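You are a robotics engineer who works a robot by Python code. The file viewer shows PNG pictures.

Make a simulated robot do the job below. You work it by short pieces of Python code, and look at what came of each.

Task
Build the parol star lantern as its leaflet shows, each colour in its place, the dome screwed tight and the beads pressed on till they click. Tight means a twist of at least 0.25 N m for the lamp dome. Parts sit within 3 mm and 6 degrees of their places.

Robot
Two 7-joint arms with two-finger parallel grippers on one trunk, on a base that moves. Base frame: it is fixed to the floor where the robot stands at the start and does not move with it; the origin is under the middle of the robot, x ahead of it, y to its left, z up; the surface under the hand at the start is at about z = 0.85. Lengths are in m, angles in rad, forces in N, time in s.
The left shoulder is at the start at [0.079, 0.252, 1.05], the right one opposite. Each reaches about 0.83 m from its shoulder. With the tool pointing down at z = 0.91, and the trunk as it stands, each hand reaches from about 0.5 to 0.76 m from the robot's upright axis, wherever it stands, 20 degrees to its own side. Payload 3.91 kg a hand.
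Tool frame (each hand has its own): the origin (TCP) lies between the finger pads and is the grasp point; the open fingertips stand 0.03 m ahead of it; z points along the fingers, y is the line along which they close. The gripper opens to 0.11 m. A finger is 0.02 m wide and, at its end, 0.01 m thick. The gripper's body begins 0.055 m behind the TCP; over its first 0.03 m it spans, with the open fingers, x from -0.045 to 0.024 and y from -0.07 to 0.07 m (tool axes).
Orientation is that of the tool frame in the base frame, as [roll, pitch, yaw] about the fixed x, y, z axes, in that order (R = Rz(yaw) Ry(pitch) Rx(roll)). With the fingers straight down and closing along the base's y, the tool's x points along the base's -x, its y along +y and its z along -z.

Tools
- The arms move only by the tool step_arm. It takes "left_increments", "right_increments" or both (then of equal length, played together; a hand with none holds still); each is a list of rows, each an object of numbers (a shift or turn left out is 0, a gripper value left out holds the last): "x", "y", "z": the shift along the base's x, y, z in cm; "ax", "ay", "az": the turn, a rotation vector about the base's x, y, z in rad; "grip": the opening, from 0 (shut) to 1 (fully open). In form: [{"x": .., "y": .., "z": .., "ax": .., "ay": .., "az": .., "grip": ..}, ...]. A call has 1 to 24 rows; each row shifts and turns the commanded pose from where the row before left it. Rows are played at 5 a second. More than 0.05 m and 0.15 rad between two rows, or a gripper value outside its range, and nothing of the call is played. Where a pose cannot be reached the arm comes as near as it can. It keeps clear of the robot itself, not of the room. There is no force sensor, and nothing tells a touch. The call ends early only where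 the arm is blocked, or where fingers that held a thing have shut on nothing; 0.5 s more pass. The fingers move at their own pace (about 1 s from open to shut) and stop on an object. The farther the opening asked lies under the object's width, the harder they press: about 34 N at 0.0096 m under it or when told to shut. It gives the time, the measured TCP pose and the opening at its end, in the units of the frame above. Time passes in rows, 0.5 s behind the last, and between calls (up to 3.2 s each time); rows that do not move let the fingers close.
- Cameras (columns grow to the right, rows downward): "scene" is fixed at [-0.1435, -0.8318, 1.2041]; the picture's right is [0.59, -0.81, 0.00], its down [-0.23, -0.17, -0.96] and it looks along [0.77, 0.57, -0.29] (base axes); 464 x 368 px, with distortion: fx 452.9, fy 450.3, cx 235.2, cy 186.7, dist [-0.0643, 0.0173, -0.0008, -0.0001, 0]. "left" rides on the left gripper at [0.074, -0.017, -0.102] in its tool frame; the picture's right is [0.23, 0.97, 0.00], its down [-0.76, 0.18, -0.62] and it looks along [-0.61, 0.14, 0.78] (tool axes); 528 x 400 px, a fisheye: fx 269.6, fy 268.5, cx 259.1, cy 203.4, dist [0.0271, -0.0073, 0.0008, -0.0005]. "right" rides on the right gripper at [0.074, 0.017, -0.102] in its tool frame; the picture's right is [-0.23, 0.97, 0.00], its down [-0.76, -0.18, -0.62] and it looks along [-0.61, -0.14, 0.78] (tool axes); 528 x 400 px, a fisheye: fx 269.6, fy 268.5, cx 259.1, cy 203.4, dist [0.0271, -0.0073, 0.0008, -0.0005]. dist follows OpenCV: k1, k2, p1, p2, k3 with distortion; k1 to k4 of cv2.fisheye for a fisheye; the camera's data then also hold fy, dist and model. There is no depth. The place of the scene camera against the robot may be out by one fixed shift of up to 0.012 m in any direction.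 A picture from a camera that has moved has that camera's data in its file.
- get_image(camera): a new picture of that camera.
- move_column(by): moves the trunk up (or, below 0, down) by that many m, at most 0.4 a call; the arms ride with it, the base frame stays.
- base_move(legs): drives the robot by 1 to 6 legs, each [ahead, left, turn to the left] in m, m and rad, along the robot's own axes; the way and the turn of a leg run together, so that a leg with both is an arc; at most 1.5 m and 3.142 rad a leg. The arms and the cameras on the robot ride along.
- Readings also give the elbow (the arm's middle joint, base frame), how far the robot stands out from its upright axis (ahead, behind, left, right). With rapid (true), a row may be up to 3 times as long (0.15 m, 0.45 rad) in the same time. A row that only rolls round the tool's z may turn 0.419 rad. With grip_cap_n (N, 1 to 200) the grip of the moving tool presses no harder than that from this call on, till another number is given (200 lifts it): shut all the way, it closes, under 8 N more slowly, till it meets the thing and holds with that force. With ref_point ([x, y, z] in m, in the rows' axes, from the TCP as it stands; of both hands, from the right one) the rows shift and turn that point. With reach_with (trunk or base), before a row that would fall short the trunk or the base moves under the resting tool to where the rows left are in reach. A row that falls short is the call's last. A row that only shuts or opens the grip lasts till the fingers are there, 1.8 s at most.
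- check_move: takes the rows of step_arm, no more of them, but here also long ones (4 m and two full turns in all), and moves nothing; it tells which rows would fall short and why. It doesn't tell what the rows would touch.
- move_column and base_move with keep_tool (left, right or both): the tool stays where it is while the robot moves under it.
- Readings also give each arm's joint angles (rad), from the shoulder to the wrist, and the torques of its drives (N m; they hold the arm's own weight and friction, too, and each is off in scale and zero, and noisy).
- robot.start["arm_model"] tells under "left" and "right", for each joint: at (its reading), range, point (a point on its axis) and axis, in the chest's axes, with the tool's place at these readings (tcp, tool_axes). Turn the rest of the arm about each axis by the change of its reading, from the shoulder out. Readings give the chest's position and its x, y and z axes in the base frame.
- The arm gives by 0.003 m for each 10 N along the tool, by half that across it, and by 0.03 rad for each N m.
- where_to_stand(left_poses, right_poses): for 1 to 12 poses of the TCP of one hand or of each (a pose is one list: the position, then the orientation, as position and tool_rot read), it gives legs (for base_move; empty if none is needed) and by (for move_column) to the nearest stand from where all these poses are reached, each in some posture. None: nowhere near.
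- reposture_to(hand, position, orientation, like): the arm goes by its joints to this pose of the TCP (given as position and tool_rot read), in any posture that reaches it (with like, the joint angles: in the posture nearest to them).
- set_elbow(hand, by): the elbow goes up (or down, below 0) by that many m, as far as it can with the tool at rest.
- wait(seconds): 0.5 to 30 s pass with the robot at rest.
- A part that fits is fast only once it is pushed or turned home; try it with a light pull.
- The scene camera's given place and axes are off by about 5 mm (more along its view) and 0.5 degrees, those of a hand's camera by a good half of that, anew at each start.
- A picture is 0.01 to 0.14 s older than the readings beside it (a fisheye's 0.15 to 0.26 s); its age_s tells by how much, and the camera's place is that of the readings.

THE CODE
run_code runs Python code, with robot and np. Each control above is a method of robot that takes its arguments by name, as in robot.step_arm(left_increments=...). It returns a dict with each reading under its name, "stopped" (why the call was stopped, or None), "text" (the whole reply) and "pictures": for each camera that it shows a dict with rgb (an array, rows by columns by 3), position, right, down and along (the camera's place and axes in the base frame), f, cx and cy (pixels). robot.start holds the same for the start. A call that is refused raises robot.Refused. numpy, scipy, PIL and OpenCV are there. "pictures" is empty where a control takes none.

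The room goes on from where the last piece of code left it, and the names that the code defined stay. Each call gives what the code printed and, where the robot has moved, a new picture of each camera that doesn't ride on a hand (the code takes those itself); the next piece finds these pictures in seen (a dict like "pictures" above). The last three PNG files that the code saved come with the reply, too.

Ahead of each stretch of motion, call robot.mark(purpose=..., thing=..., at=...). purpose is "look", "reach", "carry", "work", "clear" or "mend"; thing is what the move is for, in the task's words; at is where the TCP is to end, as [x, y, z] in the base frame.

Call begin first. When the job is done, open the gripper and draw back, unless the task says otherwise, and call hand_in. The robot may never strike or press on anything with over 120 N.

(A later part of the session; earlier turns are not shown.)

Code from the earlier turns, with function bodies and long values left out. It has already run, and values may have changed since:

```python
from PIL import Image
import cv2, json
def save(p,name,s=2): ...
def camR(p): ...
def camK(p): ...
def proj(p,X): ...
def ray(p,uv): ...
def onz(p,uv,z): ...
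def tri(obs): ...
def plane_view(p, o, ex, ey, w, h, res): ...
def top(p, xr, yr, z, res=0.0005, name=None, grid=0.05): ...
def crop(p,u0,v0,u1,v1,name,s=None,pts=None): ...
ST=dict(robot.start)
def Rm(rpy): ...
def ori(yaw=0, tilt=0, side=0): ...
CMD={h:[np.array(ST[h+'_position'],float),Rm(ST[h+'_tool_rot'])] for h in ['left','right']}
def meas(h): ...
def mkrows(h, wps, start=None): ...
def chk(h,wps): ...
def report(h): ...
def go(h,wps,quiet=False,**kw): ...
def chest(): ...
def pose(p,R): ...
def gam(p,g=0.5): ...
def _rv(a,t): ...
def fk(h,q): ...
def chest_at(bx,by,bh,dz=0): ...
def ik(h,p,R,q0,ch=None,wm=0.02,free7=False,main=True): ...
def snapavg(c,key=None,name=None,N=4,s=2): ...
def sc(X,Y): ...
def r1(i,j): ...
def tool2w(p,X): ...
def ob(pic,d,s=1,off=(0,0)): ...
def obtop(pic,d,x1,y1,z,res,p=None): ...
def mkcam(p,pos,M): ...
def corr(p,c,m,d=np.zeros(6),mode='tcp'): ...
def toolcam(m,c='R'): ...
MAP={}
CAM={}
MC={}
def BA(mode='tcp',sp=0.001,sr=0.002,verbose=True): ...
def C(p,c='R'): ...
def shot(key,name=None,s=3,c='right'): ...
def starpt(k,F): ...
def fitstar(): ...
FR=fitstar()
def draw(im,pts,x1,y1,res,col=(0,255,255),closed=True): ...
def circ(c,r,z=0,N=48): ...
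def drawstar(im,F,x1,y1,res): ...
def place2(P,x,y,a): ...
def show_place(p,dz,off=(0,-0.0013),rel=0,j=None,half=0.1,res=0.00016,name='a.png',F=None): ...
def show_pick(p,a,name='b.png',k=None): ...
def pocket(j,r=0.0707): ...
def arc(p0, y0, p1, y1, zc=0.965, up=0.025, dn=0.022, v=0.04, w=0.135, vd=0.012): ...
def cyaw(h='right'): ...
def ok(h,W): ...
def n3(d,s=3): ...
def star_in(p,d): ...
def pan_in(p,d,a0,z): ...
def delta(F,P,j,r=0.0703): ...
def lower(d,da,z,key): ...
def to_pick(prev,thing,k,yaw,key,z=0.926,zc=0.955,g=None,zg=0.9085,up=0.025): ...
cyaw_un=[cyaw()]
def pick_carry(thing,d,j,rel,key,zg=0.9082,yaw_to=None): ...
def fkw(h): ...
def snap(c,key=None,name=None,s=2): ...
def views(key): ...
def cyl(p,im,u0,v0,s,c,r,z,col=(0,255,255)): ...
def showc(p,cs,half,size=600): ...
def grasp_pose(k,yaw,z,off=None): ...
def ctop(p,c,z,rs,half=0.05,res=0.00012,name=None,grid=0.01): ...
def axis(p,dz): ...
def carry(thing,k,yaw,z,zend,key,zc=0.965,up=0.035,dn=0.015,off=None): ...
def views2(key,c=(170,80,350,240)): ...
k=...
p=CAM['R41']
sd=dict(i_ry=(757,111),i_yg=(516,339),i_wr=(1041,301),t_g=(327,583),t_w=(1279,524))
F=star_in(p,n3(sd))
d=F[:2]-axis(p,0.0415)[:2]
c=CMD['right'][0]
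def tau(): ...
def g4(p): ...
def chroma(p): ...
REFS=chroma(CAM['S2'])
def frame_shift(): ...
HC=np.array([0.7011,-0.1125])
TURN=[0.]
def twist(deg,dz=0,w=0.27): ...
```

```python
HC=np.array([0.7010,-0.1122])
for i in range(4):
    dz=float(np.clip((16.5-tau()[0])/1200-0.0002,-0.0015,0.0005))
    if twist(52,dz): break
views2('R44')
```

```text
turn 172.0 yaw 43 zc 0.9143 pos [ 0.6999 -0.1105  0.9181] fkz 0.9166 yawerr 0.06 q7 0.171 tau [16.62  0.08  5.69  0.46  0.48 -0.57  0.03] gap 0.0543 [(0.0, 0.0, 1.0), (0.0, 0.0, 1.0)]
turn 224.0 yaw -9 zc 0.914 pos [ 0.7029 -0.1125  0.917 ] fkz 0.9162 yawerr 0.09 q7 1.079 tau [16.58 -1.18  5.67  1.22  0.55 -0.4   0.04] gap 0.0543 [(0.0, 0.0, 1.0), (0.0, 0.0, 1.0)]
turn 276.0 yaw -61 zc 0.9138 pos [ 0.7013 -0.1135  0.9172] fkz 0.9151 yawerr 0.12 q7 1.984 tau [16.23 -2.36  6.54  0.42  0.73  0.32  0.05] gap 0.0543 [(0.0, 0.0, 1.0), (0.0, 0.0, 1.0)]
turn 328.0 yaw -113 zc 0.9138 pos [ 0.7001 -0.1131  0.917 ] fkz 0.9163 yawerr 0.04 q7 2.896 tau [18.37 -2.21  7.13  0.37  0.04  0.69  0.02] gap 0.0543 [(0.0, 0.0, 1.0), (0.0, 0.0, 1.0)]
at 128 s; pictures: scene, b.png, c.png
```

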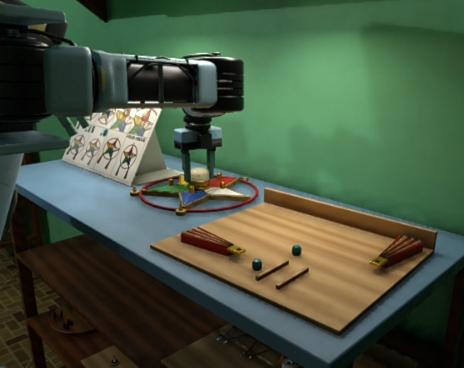

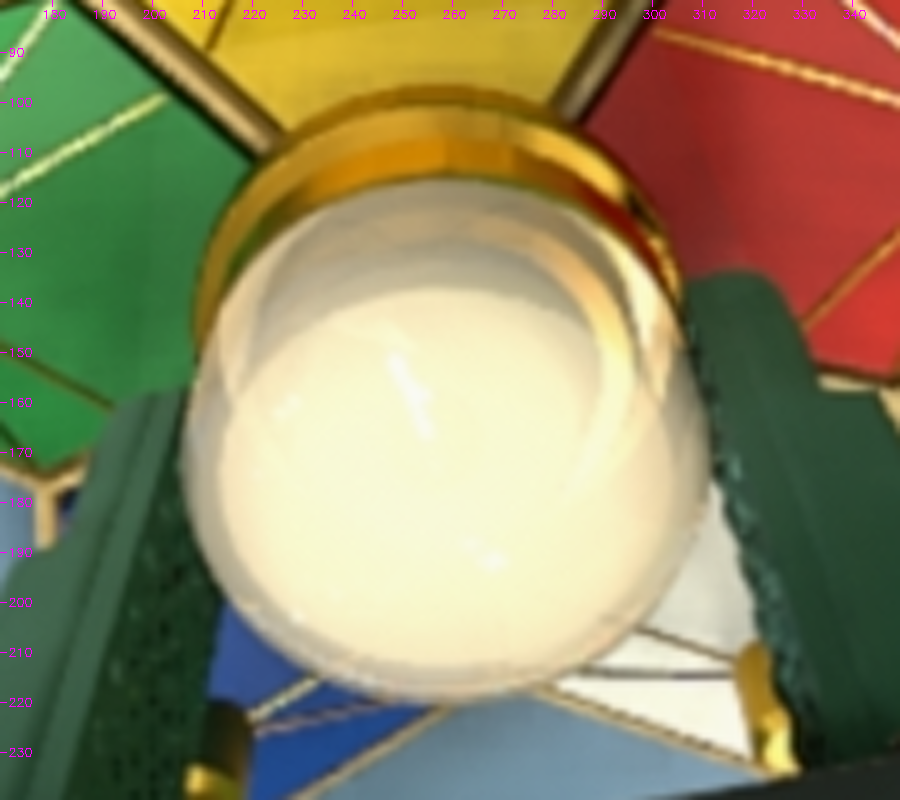

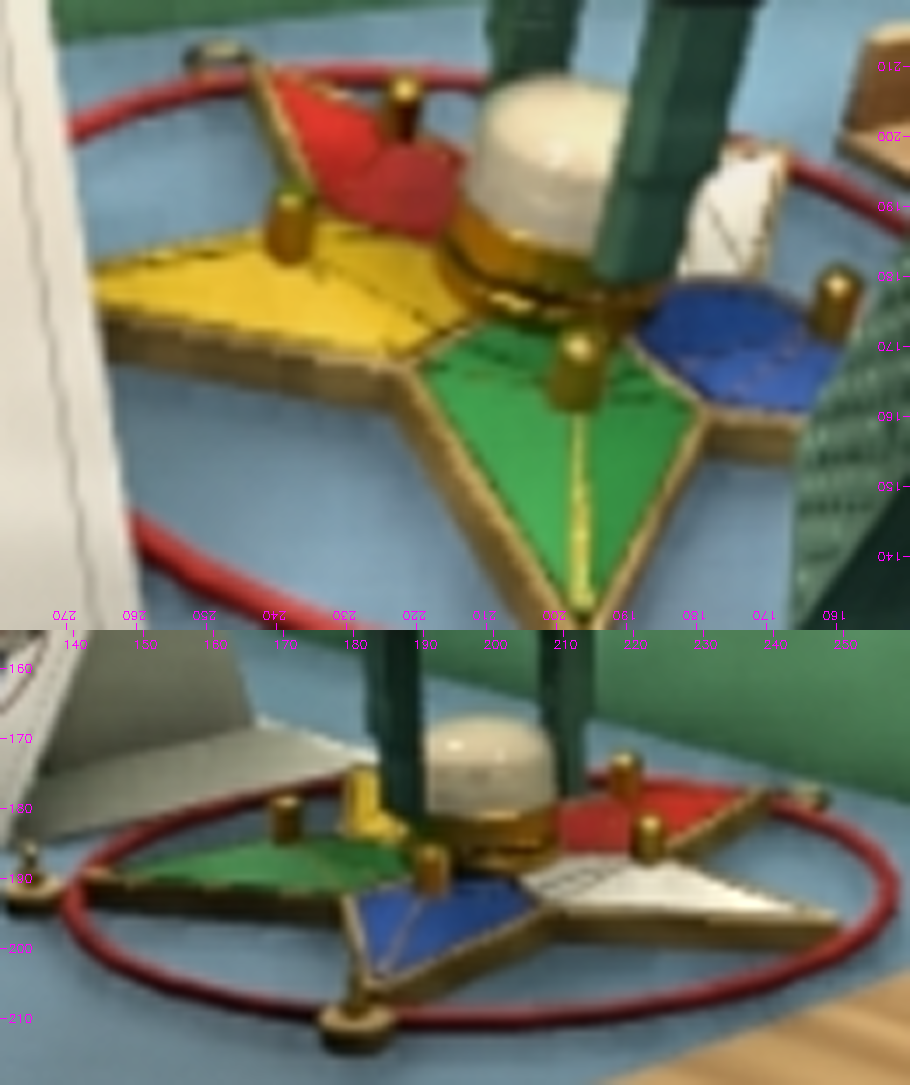

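```python
def rewind(y1,z):
    y=cyaw_un[0]
    go('right',[dict(g=0.068,n=1),dict(p=[*HC,z],R=ori(y+8),n=1),dict(R=ori((y+8+y1)/2),w=0.41),dict(R=ori(y1),w=0.41),dict(n=1),dict(g=0,n=1)],grip_cap_n=25); cyaw_un[0]=y1
rewind(215,0.9148)
for i in range(4):
    dz=float(np.clip((17-tau()[0])/1200-0.0003,-0.002,0.0005))
    if twist(36,dz): break
views2('R45')
```

```text
right t 133.3 pos [ 0.7011 -0.1108  0.9155] err mm [0.1 1.4 0.7] rot err deg [-0.01 -0.15  0.01] gap 0.0535 
  q [1.918, 0.237, -1.682, 1.227, 1.557, -1.433, -2.827] tau [19.58, -1.92, 7.68, 0.69, 0.57, 0.12, -0.02] stopped None
turn 364.0 yaw 179 zc 0.9128 pos [ 0.7012 -0.1108  0.9152] fkz 0.9143 yawerr 0.03 q7 -2.201 tau [17.22 -1.78  6.9   0.87  0.51  0.31  0.05] gap 0.0535 [(0.0, 0.0, 1.0), (0.0, 0.0, 1.0)]
turn 400.0 yaw 143 zc 0.9123 pos [ 0.7001 -0.1122  0.9148] fkz 0.9141 yawerr -0.36 q7 -1.569 tau [ 1.721e+01 -2.010e+00  6.830e+00  7.600e-01  4.400e-01  2.300e-01
  1.000e-02] gap 0.0535 [(0.0, 0.0, 1.0), (0.0, 0.0, 1.0)]
turn 436.0 yaw 107 zc 0.9118 pos [ 0.7001 -0.1123  0.9145] fkz 0.913 yawerr -0.11 q7 -0.944 tau [17.97 -2.28  6.23  1.15  0.46  0.25  0.05] gap 0.0535 [(0.0, 0.0, 1.0), (0.0, 0.0, 1.0)]
turn 472.0 yaw 71 zc 0.9107 pos [ 0.7004 -0.1114  0.9147] fkz 0.9138 yawerr -0.15 q7 -0.314 tau [16.14 -2.16  6.02  0.71  0.74 -0.23  0.02] gap 0.0535 [(0.0, 0.0, 1.0), (0.0, 0.0, 1.0)]
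at 137 s; pictures: scene, b.png, c.png
```

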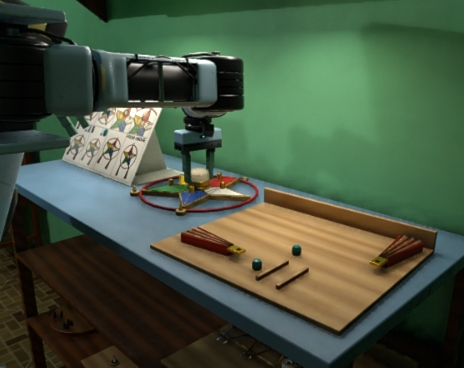

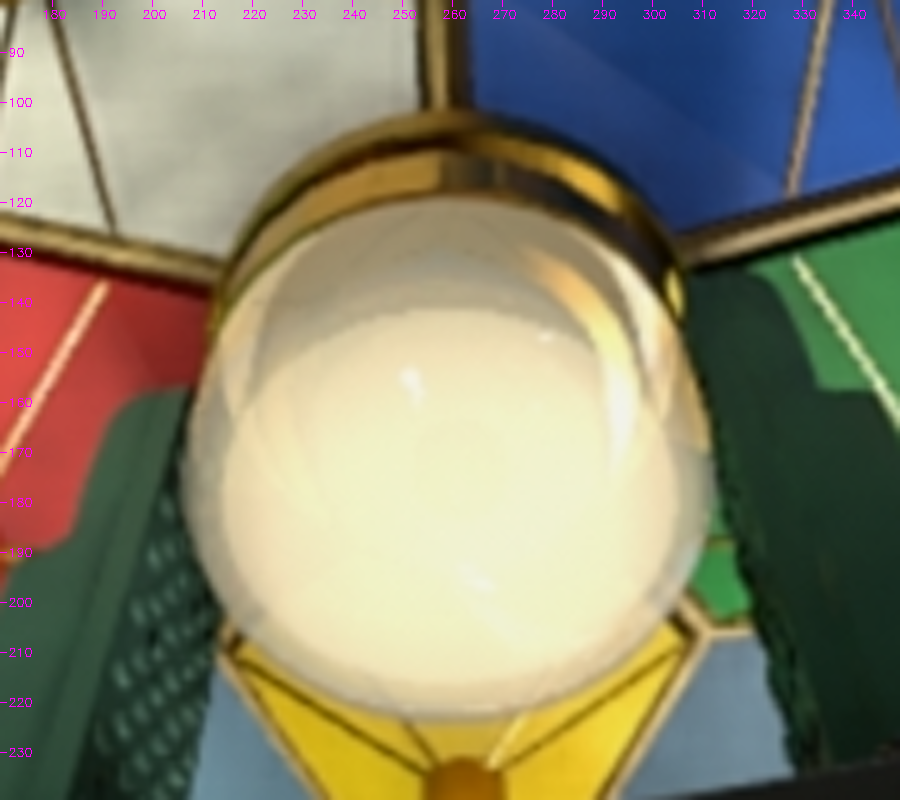

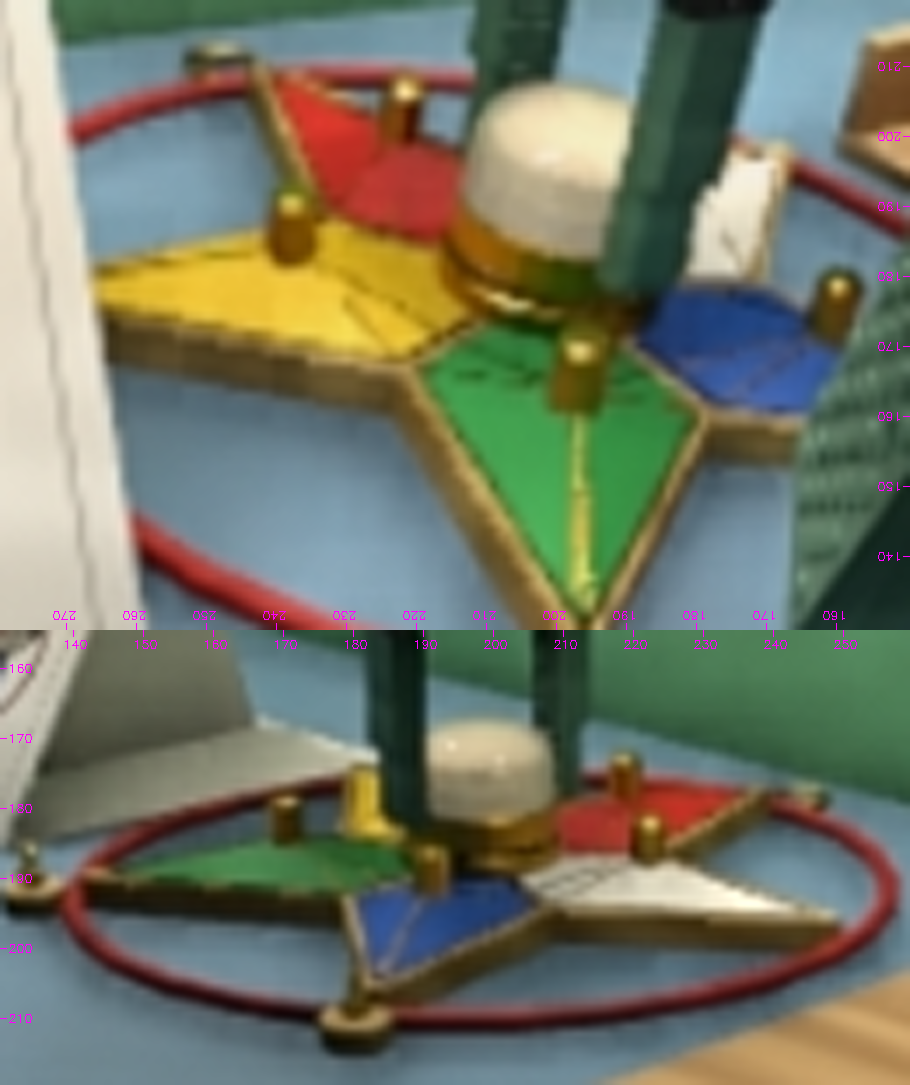

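```python
for i in range(6):
    dz=float(np.clip((17-tau()[0])/1200-0.0002,-0.002,0.0005))
    if twist(30.5,dz,w=0.2) or tau()[6]>0.16: break
views2('R46')
```

```text
turn 502.5 yaw 40.5 zc 0.9112 pos [ 0.7004 -0.1114  0.9144] fkz 0.9134 yawerr -0.02 q7 0.213 tau [17.89 -1.45  6.78  0.75  0.24  0.14  0.  ] gap 0.0535 [(0.0, 0.0, 1.0), (0.0, 0.0, 1.0)]
turn 533.0 yaw 10.0 zc 0.9103 pos [ 0.7004 -0.1113  0.9142] fkz 0.9131 yawerr 0.12 q7 0.744 tau [ 1.632e+01 -1.730e+00  6.750e+00  1.060e+00  5.600e-01  3.600e-01
  1.000e-02] gap 0.0535 [(0.0, 0.0, 1.0), (0.0, 0.0, 0.99)]
turn 563.5 yaw -20.5 zc 0.9107 pos [ 0.7004 -0.1134  0.913 ] fkz 0.9128 yawerr -0.28 q7 1.281 tau [17.26 -1.89  6.98  1.43  0.57  0.34  0.04] gap 0.0535 [(0.0, 0.0, 1.0), (0.0, 0.0, 1.0)]
turn 594.0 yaw -51.0 zc 0.9102 pos [ 0.7004 -0.1134  0.9128] fkz 0.9125 yawerr -0.14 q7 1.813 tau [ 1.739e+01 -2.020e+00  6.770e+00  9.000e-01  5.100e-01  1.000e-01
 -1.000e-02] gap 0.0535 [(0.0, 0.0, 1.0), (0.0, 0.0, 1.0)]
turn 624.5 yaw -81.5 zc 0.9097 pos [ 0.7004 -0.1134  0.9125] fkz 0.9125 yawerr -0.12 q7 2.346 tau [ 1.739e+01 -1.730e+00  6.850e+00  1.240e+00  5.200e-01  2.500e-01
  1.000e-02] gap 0.0535 [(0.0, 0.0, 1.0), (0.0, 0.0, 1.0)]
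turn 655.0 yaw -112.0 zc 0.9092 pos [ 0.6996 -0.1114  0.9131] fkz 0.9129 yawerr -0.05 q7 2.875 tau [16.44 -2.1   6.16  0.78  0.48  0.27  0.05] gap 0.0535 [(0.0, 0.0, 1.0), (0.0, 0.0, 1.0)]
at 143 s; pictures: scene, b.png, c.png
```

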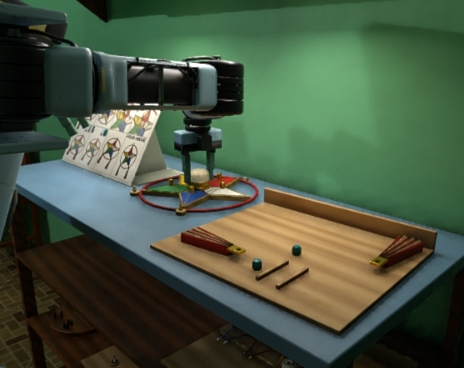

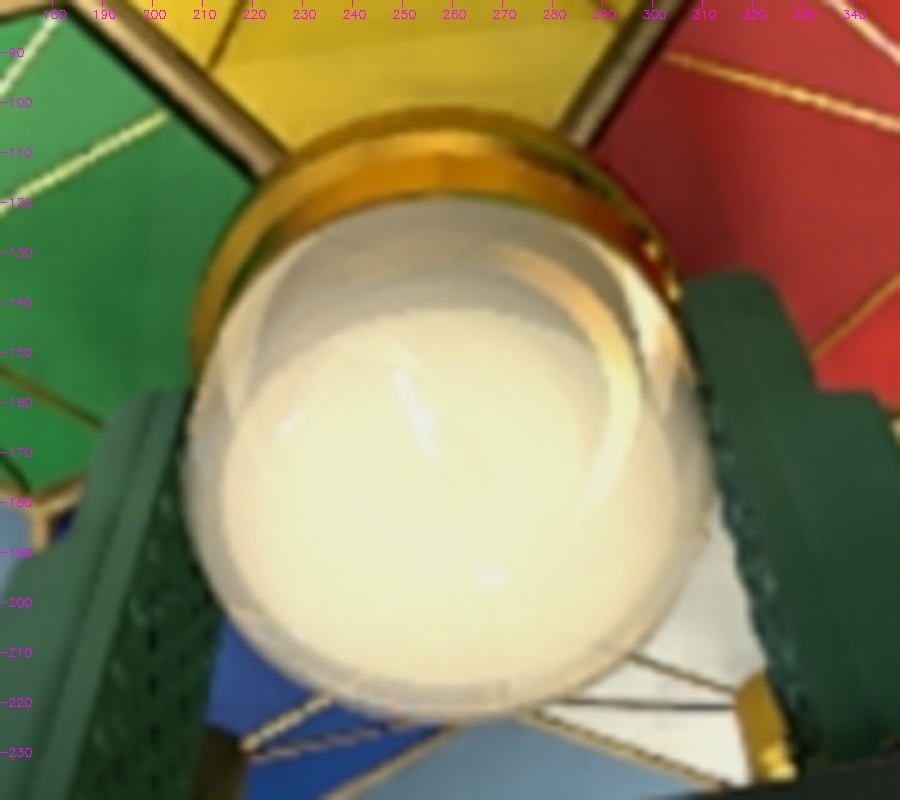

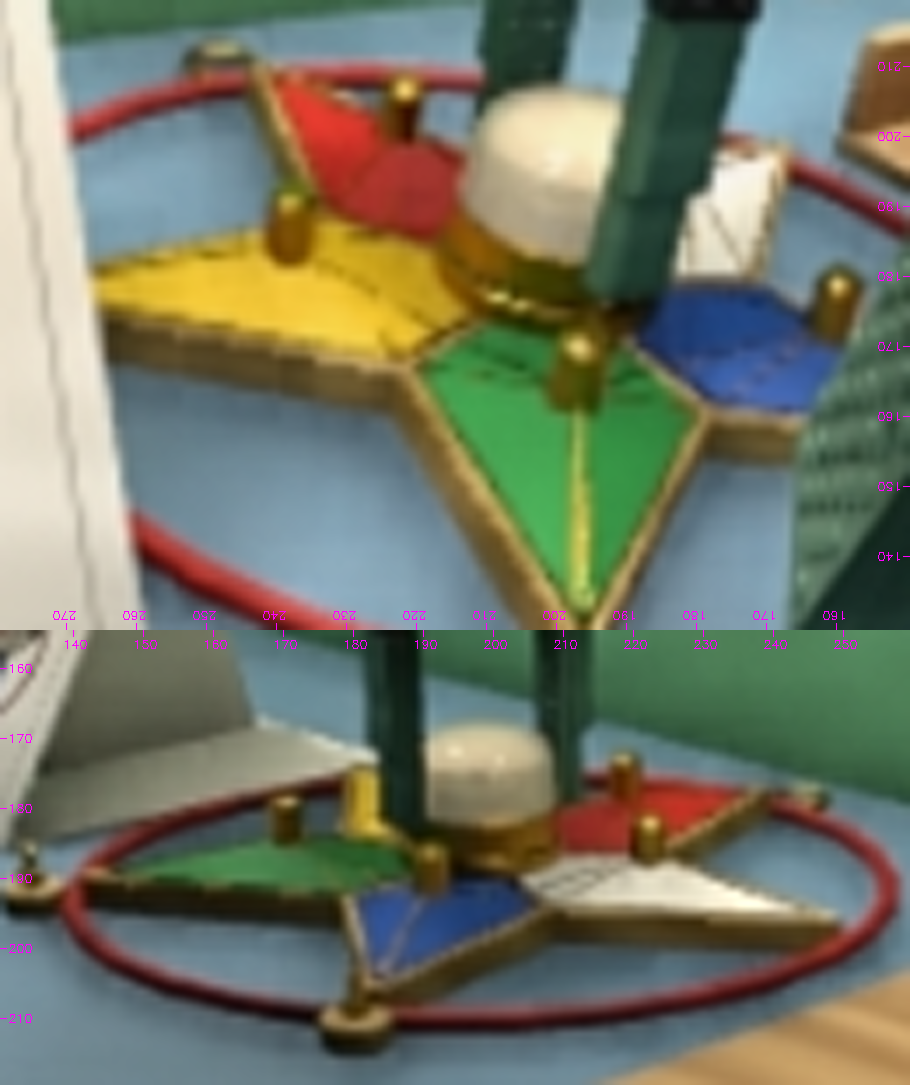

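```python
np.set_printoptions(suppress=True,linewidth=200)
HC=np.array([0.7010,-0.1126])
rewind(165,0.9115)
for i in range(13):
    dz=float(np.clip((17-tau()[0])/1200-0.0002,-0.002,0.0005))
    if twist(21,dz,w=0.2) or tau()[6]>0.14: break
views2('R47')
```

```text
right t 147.5 pos [ 0.6983 -0.1107  0.9113] err mm [-2.7  1.9 -0.2] rot err deg [-0.07  0.08  0.1 ] gap 0.0537 
  q [1.915, 0.234, -1.686, 1.223, 1.557, -1.431, -1.958] tau [19.95, -0.27, 7.47, 0.17, 0.04, 0.11, -0.02] stopped None
turn 676.0 yaw 144 zc 0.9095 pos [ 0.6985 -0.1105  0.9111] fkz 0.9119 yawerr -0.04 q7 -1.593 tau [17.78 -0.72  6.73 -0.03 -0.02  0.11  0.03] gap 0.0537 [(0.0, 0.0, 1.0), (0.0, 0.0, 1.0)]
turn 697.0 yaw 123 zc 0.9086 pos [ 0.6987 -0.1103  0.9109] fkz 0.9121 yawerr 0.11 q7 -1.229 tau [16.55 -0.26  5.62  0.46  0.2  -0.12  0.03] gap 0.0537 [(0.0, 0.0, 1.0), (0.0, 0.0, 1.0)]
turn 718.0 yaw 102 zc 0.9088 pos [ 0.6991 -0.1104  0.9104] fkz 0.9122 yawerr -0.09 q7 -0.86 tau [16.68 -0.14  5.34  0.75  0.17 -0.31  0.05] gap 0.0537 [(0.0, 0.0, 1.0), (0.0, 0.0, 1.0)]
turn 739.0 yaw 81 zc 0.9089 pos [ 0.6993 -0.1101  0.9099] fkz 0.911 yawerr 0.45 q7 -0.503 tau [17.91  0.78  6.12 -0.47  0.13 -0.4   0.45] gap 0.0536 [(0.0, 0.0, 1.0), (0.0, 0.0, 1.0)]
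at 151 s; pictures: scene, b.png, c.png
```

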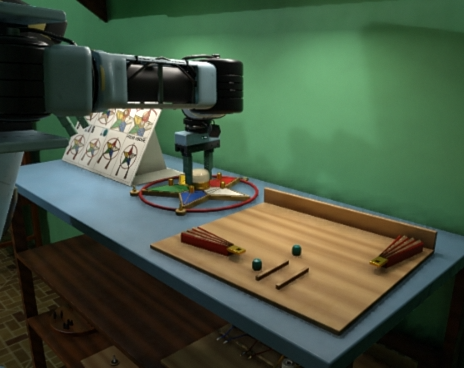

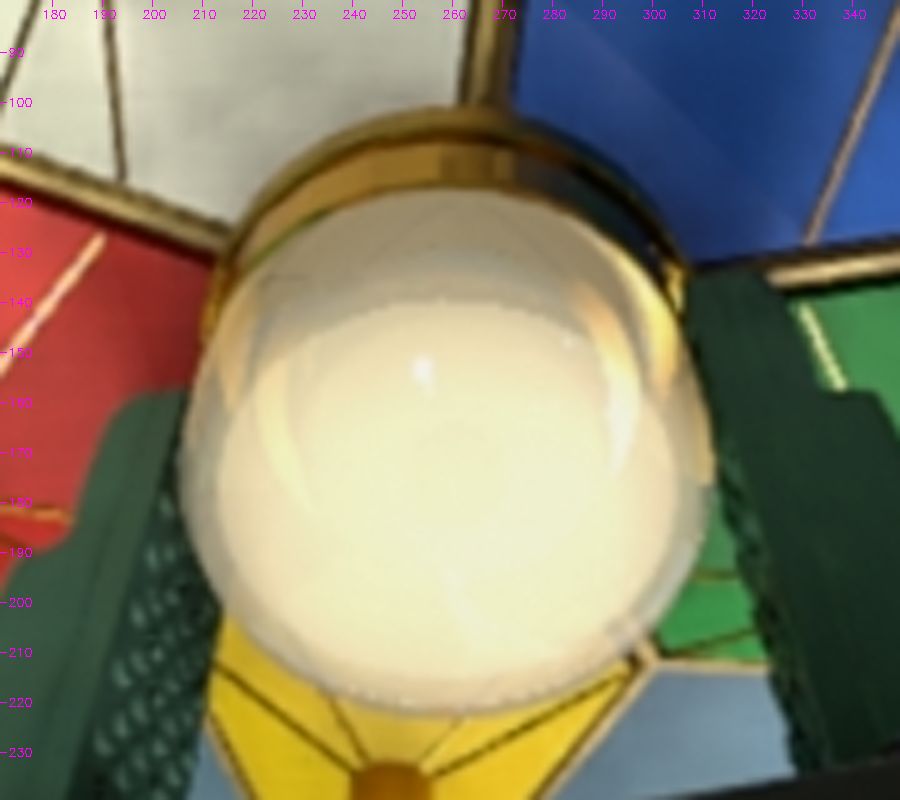

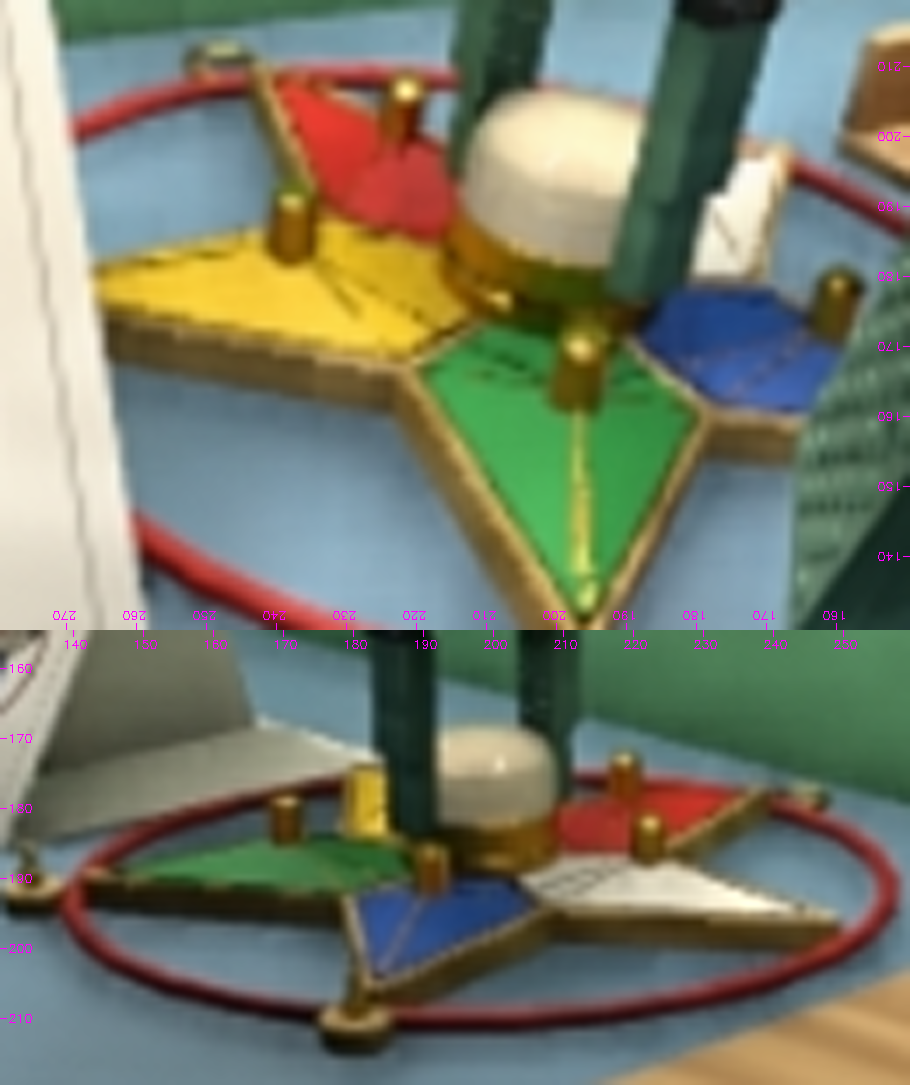

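```python
r=robot.wait(seconds=0.5); ST.update(r); print(tau(),ST['right_joint angles'])
ob('R28',dict(e1=(392,452),b2=(791,658)),3); ob('R29',dict(e1=(347,490),b1=(397,661)),3); ob('R34',dict(e2=(798,589),flame=(768,471),b2=(1311,333)),3)
BA('tcp',sp=0.0012,sr=0.0025,verbose=False); print({k:np.round(MAP[k],4).tolist() for k in ['e1','e2','b1','b2','p1','p2','hub']},MC['R']); fitstar()
a=crop(CAM['R12'],445,55,495,105,None,s=12); b=crop(CAM['R16'],445,55,495,105,None,s=12); c=crop(CAM['R20'],440,110,490,160,None,s=12); d=crop(CAM['R25'],45,140,95,190,None,s=12)
Image.fromarray(np.vstack([np.hstack([a,b]),np.hstack([c,d])])).save('a.png')
top(CAM['R28'],(0.40,0.50),(-0.45,-0.27),0.8735,0.00012,'b.png',grid=0.01)
Image.fromarray(np.hstack([top(CAM[k],(0.51,0.68),(-0.68,-0.60),0.8735,0.00016,grid=0.01) for k in ['R9','R19','R24']])).save('c.png')
```

```text
[18.03  1.1   6.26 -0.28  0.22 -0.32  0.21] [1.897, 0.236, -1.665, 1.22, 1.538, -1.435, -0.501]
tcp cost 204.01068443741013
{'e1': [0.439, -0.424, 0.8722], 'e2': [0.5339, -0.6334, 0.8724], 'b1': [0.4236, -0.472, 0.8638], 'b2': [0.5108, -0.4976, 0.8639], 'p1': [0.5868, 0.004, 0.8731], 'p2': [0.5539, -0.1834, 0.8732], 'hub': [0.6991, -0.1126, 0.8806]} [-0.00117878 -0.00011764  0.00221218 -0.00023996 -0.00745329  0.003     ]
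[  0.6993  -0.1122 -10.0025   0.8623   0.062    0.1441] [[1.3, -0.0, -1.1], [-0.3, 0.2, 0.3], [-1.1, -1.7, 2.4], [-0.1, 0.1, -0.4], [-0.4, 0.5, -0.2], [0.1, 0.4, -0.3], [-0.2, 0.2, -0.2], [0.1, 0.6, 0.3], [-0.0, -0.0, -0.1], [0.6, -0.3, -0.6]]
at 152 s; pictures: scene, a.png, b.png, c.png
```

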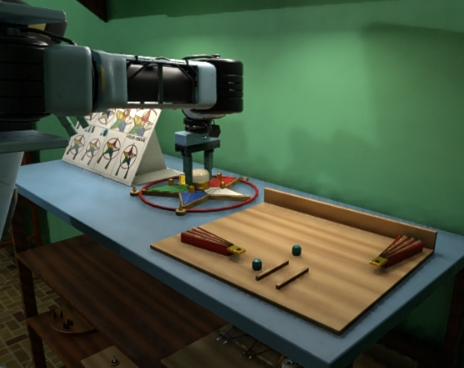

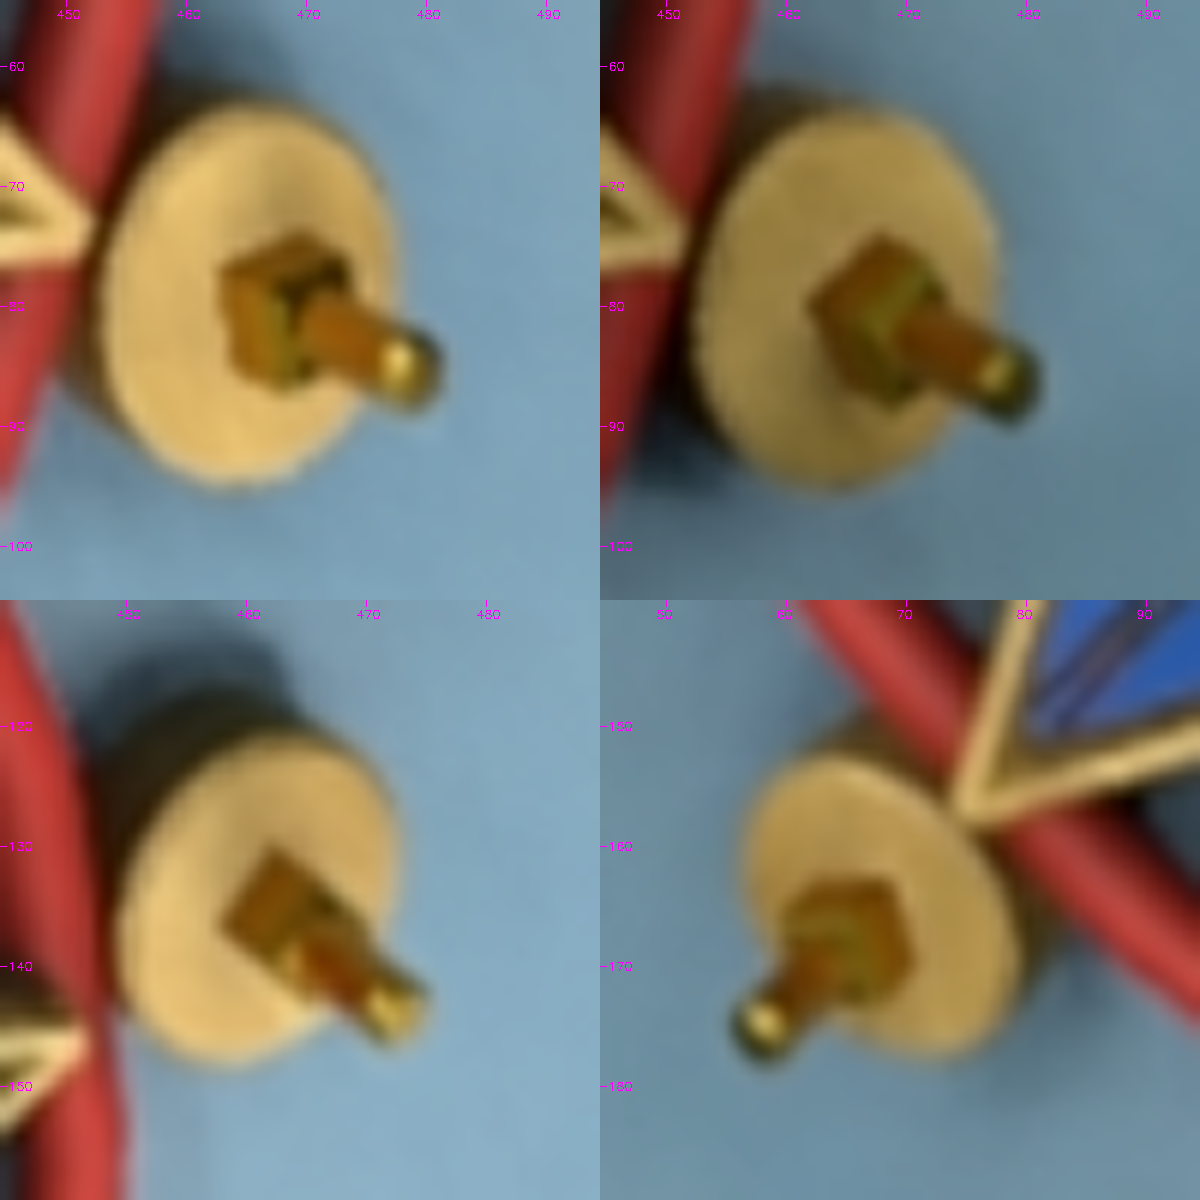

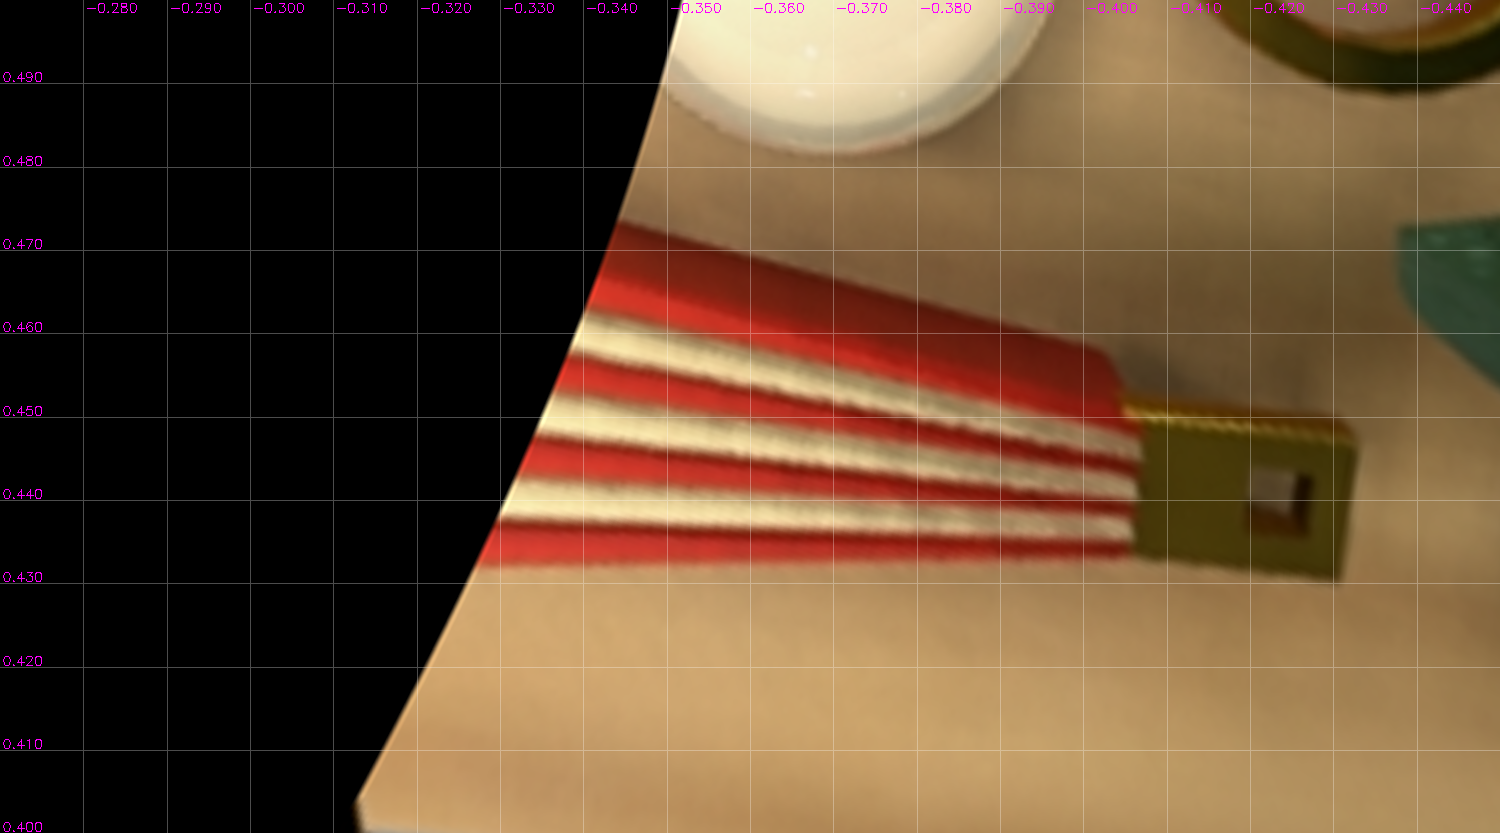

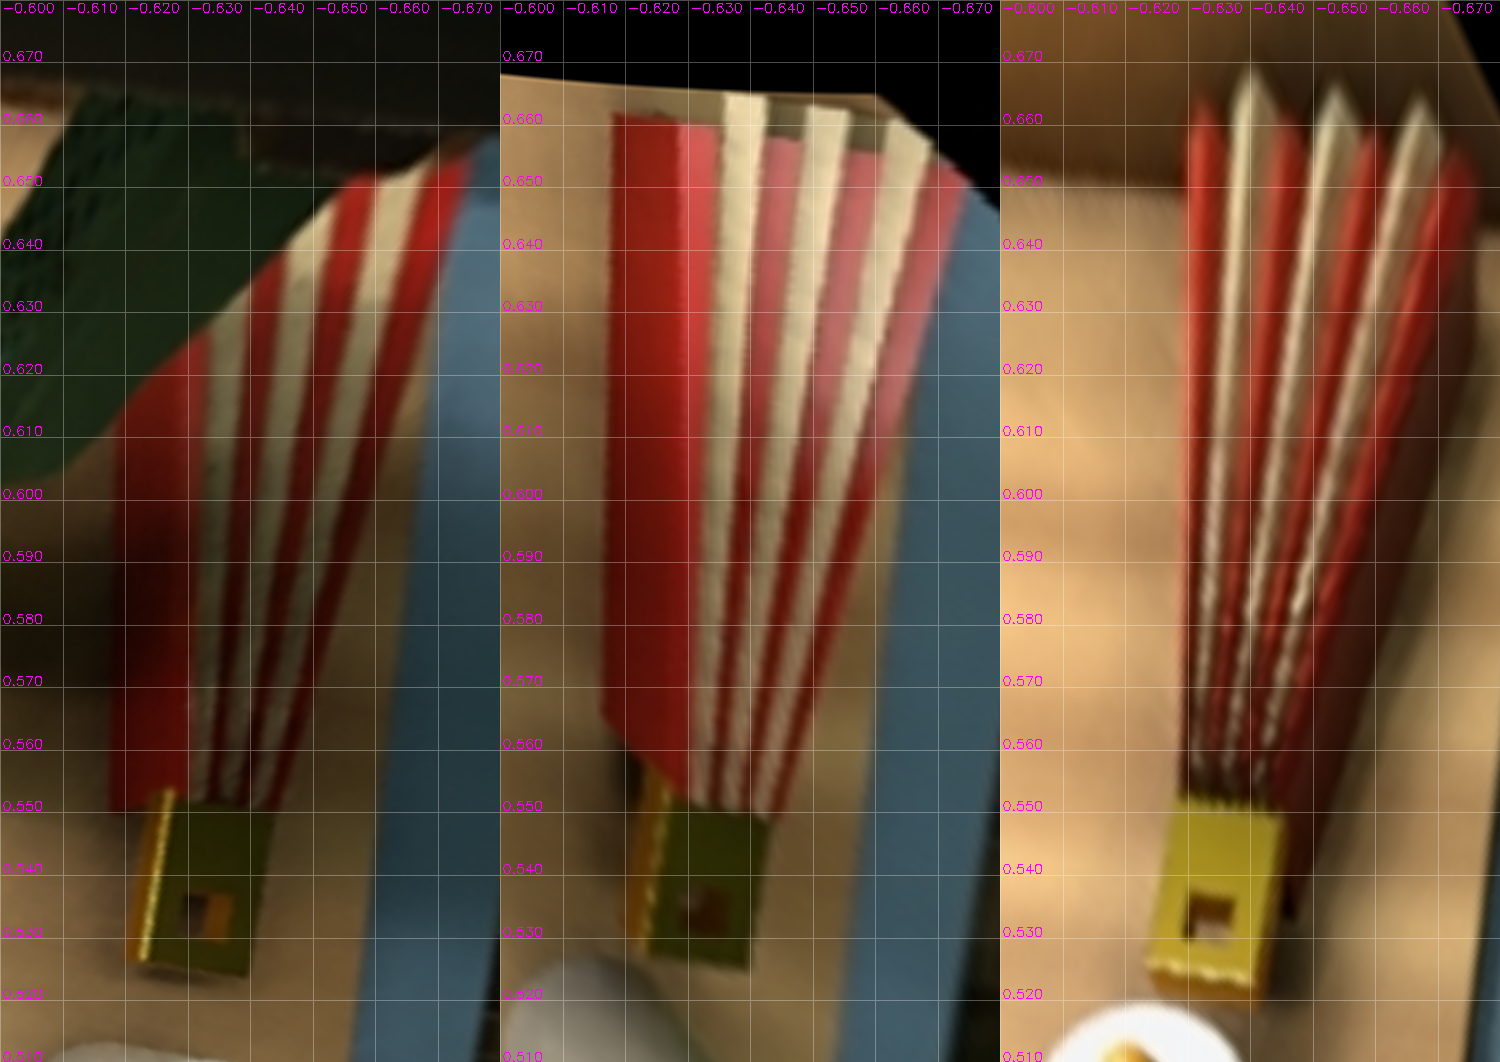

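```python
twist(5,0)
```

```text
turn 744.0 yaw 76 zc 0.9089 pos [ 0.7007 -0.1102  0.9114] fkz 0.9108 yawerr 1.04 q7 -0.422 tau [17.73  0.82  5.95  0.1   0.63 -0.59  0.43] gap 0.0536 [(0.0, 0.0, 1.0), (0.0, 0.0, 0.99)]
at 152 s; pictures: scene
```

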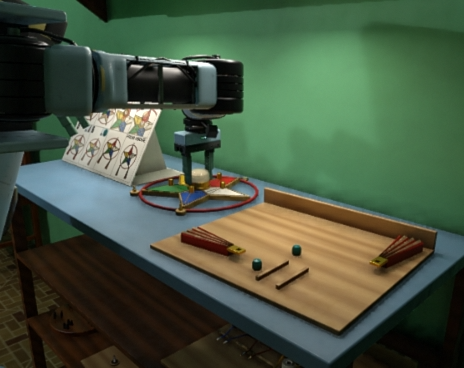

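```python
c=CMD['right'][0]
robot.mark(purpose='clear',thing='lamp dome',at=[c[0],c[1],0.955])
go('right',[dict(g=0.07,n=1)])
p=shot('R48')
def dirv(a): return np.array([np.cos(np.radians(a)),np.sin(np.radians(a))])
k=MAP['e1'][:2]+0.05*dirv(83)
def to_pick(prev,thing,k,yaw,key,z=0.926,zc=0.955,g=None,zg=0.9085,up=0.025,gi=3):
    tp,tR=grasp_pose(k,yaw,z); W=arc(CMD['right'][0],cyaw_un[0],tp,yaw,zc=zc,dn=0.012,up=up)
    if g: W[gi]['g']=g
    if not ok('right',W): return None
    robot.mark(purpose='reach',thing=thing,at=[tp[0],tp[1],zg])
    r=go('right',W); cyaw_un[0]=yaw
    return shot(key,'a.png')
p=to_pick('lamp dome','tassel',k,83,'R49',z=0.912,zc=0.965,g=0.052,zg=0.89,up=0.045)
k=axis(p,p['tcp'][0][2]-0.8725); print(k)
def tview(p,z,name=None,xr=(-0.09,0.08),yr=0.05,res=0.00012,marks=True):
    # view in the hand's own level axes: right = toward camera (tool +x), up = tool y
    t,R=p['tcp']; M=R.as_matrix(); ex=M[:,0].copy(); ex[2]=0; ex/=np.linalg.norm(ex); ey=np.cross(ex,[0,0,1])
    o=axis(p,t[2]-z); o[2]=z; w=int((xr[1]-xr[0])/res); h=int(2*yr/res)
    im=plane_view(p,o+ex*xr[0]-ey*yr,ex,ey,w,h,res).copy(); ov=im.copy()
    st=0.01 if res>0.00007 else 0.005
    for x in np.arange(np.ceil(xr[0]/st-1e-6)*st,xr[1],st):
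        i=int(round((x-xr[0])/res)); cv2.line(ov,(i,0),(i,h),(0,255,255),1); [cv2.putText(q,'%d'%round(x*1000),(i+2,12),0,0.45,(255,0,255),1) for q in (im,ov)]
    for y in np.arange(np.ceil(-yr/st-1e-6)*st,yr,st):
        j=int(round((y+yr)/res)); cv2.line(ov,(0,j),(w,j),(0,255,255),1); [cv2.putText(q,'%d'%round(y*1000),(2,j-2),0,0.45,(255,0,255),1) for q in (im,ov)]
    im=cv2.addWeighted(im,0.65,ov,0.35,0)
    if name: Image.fromarray(im).save(name)
    TV.update(o=o,ex=ex,ey=ey); return im
TV={}
tview(p,0.8725,'b.png'); print(TV)
s=shot('S2',c='scene'); l=shot('L2',c='left'); Image.fromarray(np.vstack([crop(l,150,130,280,220,None,s=7)[::-1,::-1],crop(s,130,155,260,220,None,s=7)])).save('c.png')
```

```text
right t 152.9 pos [ 0.7004 -0.1119  0.9093] err mm [-0.6  0.7  0.4] rot err deg [ 0.16 -0.07  0.07] gap 0.0695 
  q [1.892, 0.239, -1.663, 1.225, 1.531, -1.435, -0.405] tau [20.03, -1.08, 7.37, -0.13, 0.11, -0.06, 0.01] stopped None
every row is in reach
right t 156.7 pos [ 0.4434 -0.3732  0.912 ] err mm [-1.2  1.1  0. ] rot err deg [ 0.06  0.03 -0.17] gap 0.0525 
  q [1.892, 1.393, -1.73, 2.344, 1.388, -1.407, -0.548] tau [8.3, 0.27, 6.63, 0.99, 0.04, -0.05, 0.02] stopped None
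[ 0.44387779 -0.37322032  0.87249973]
{'o': array([ 0.44387779, -0.37322032,  0.8725    ]), 'ex': array([-0.12487681, -0.99217225,  0.        ]), 'ey': array([-0.99217225,  0.12487681,  0.        ])}
at 157 s; pictures: scene, a.png, b.png, c.png
```

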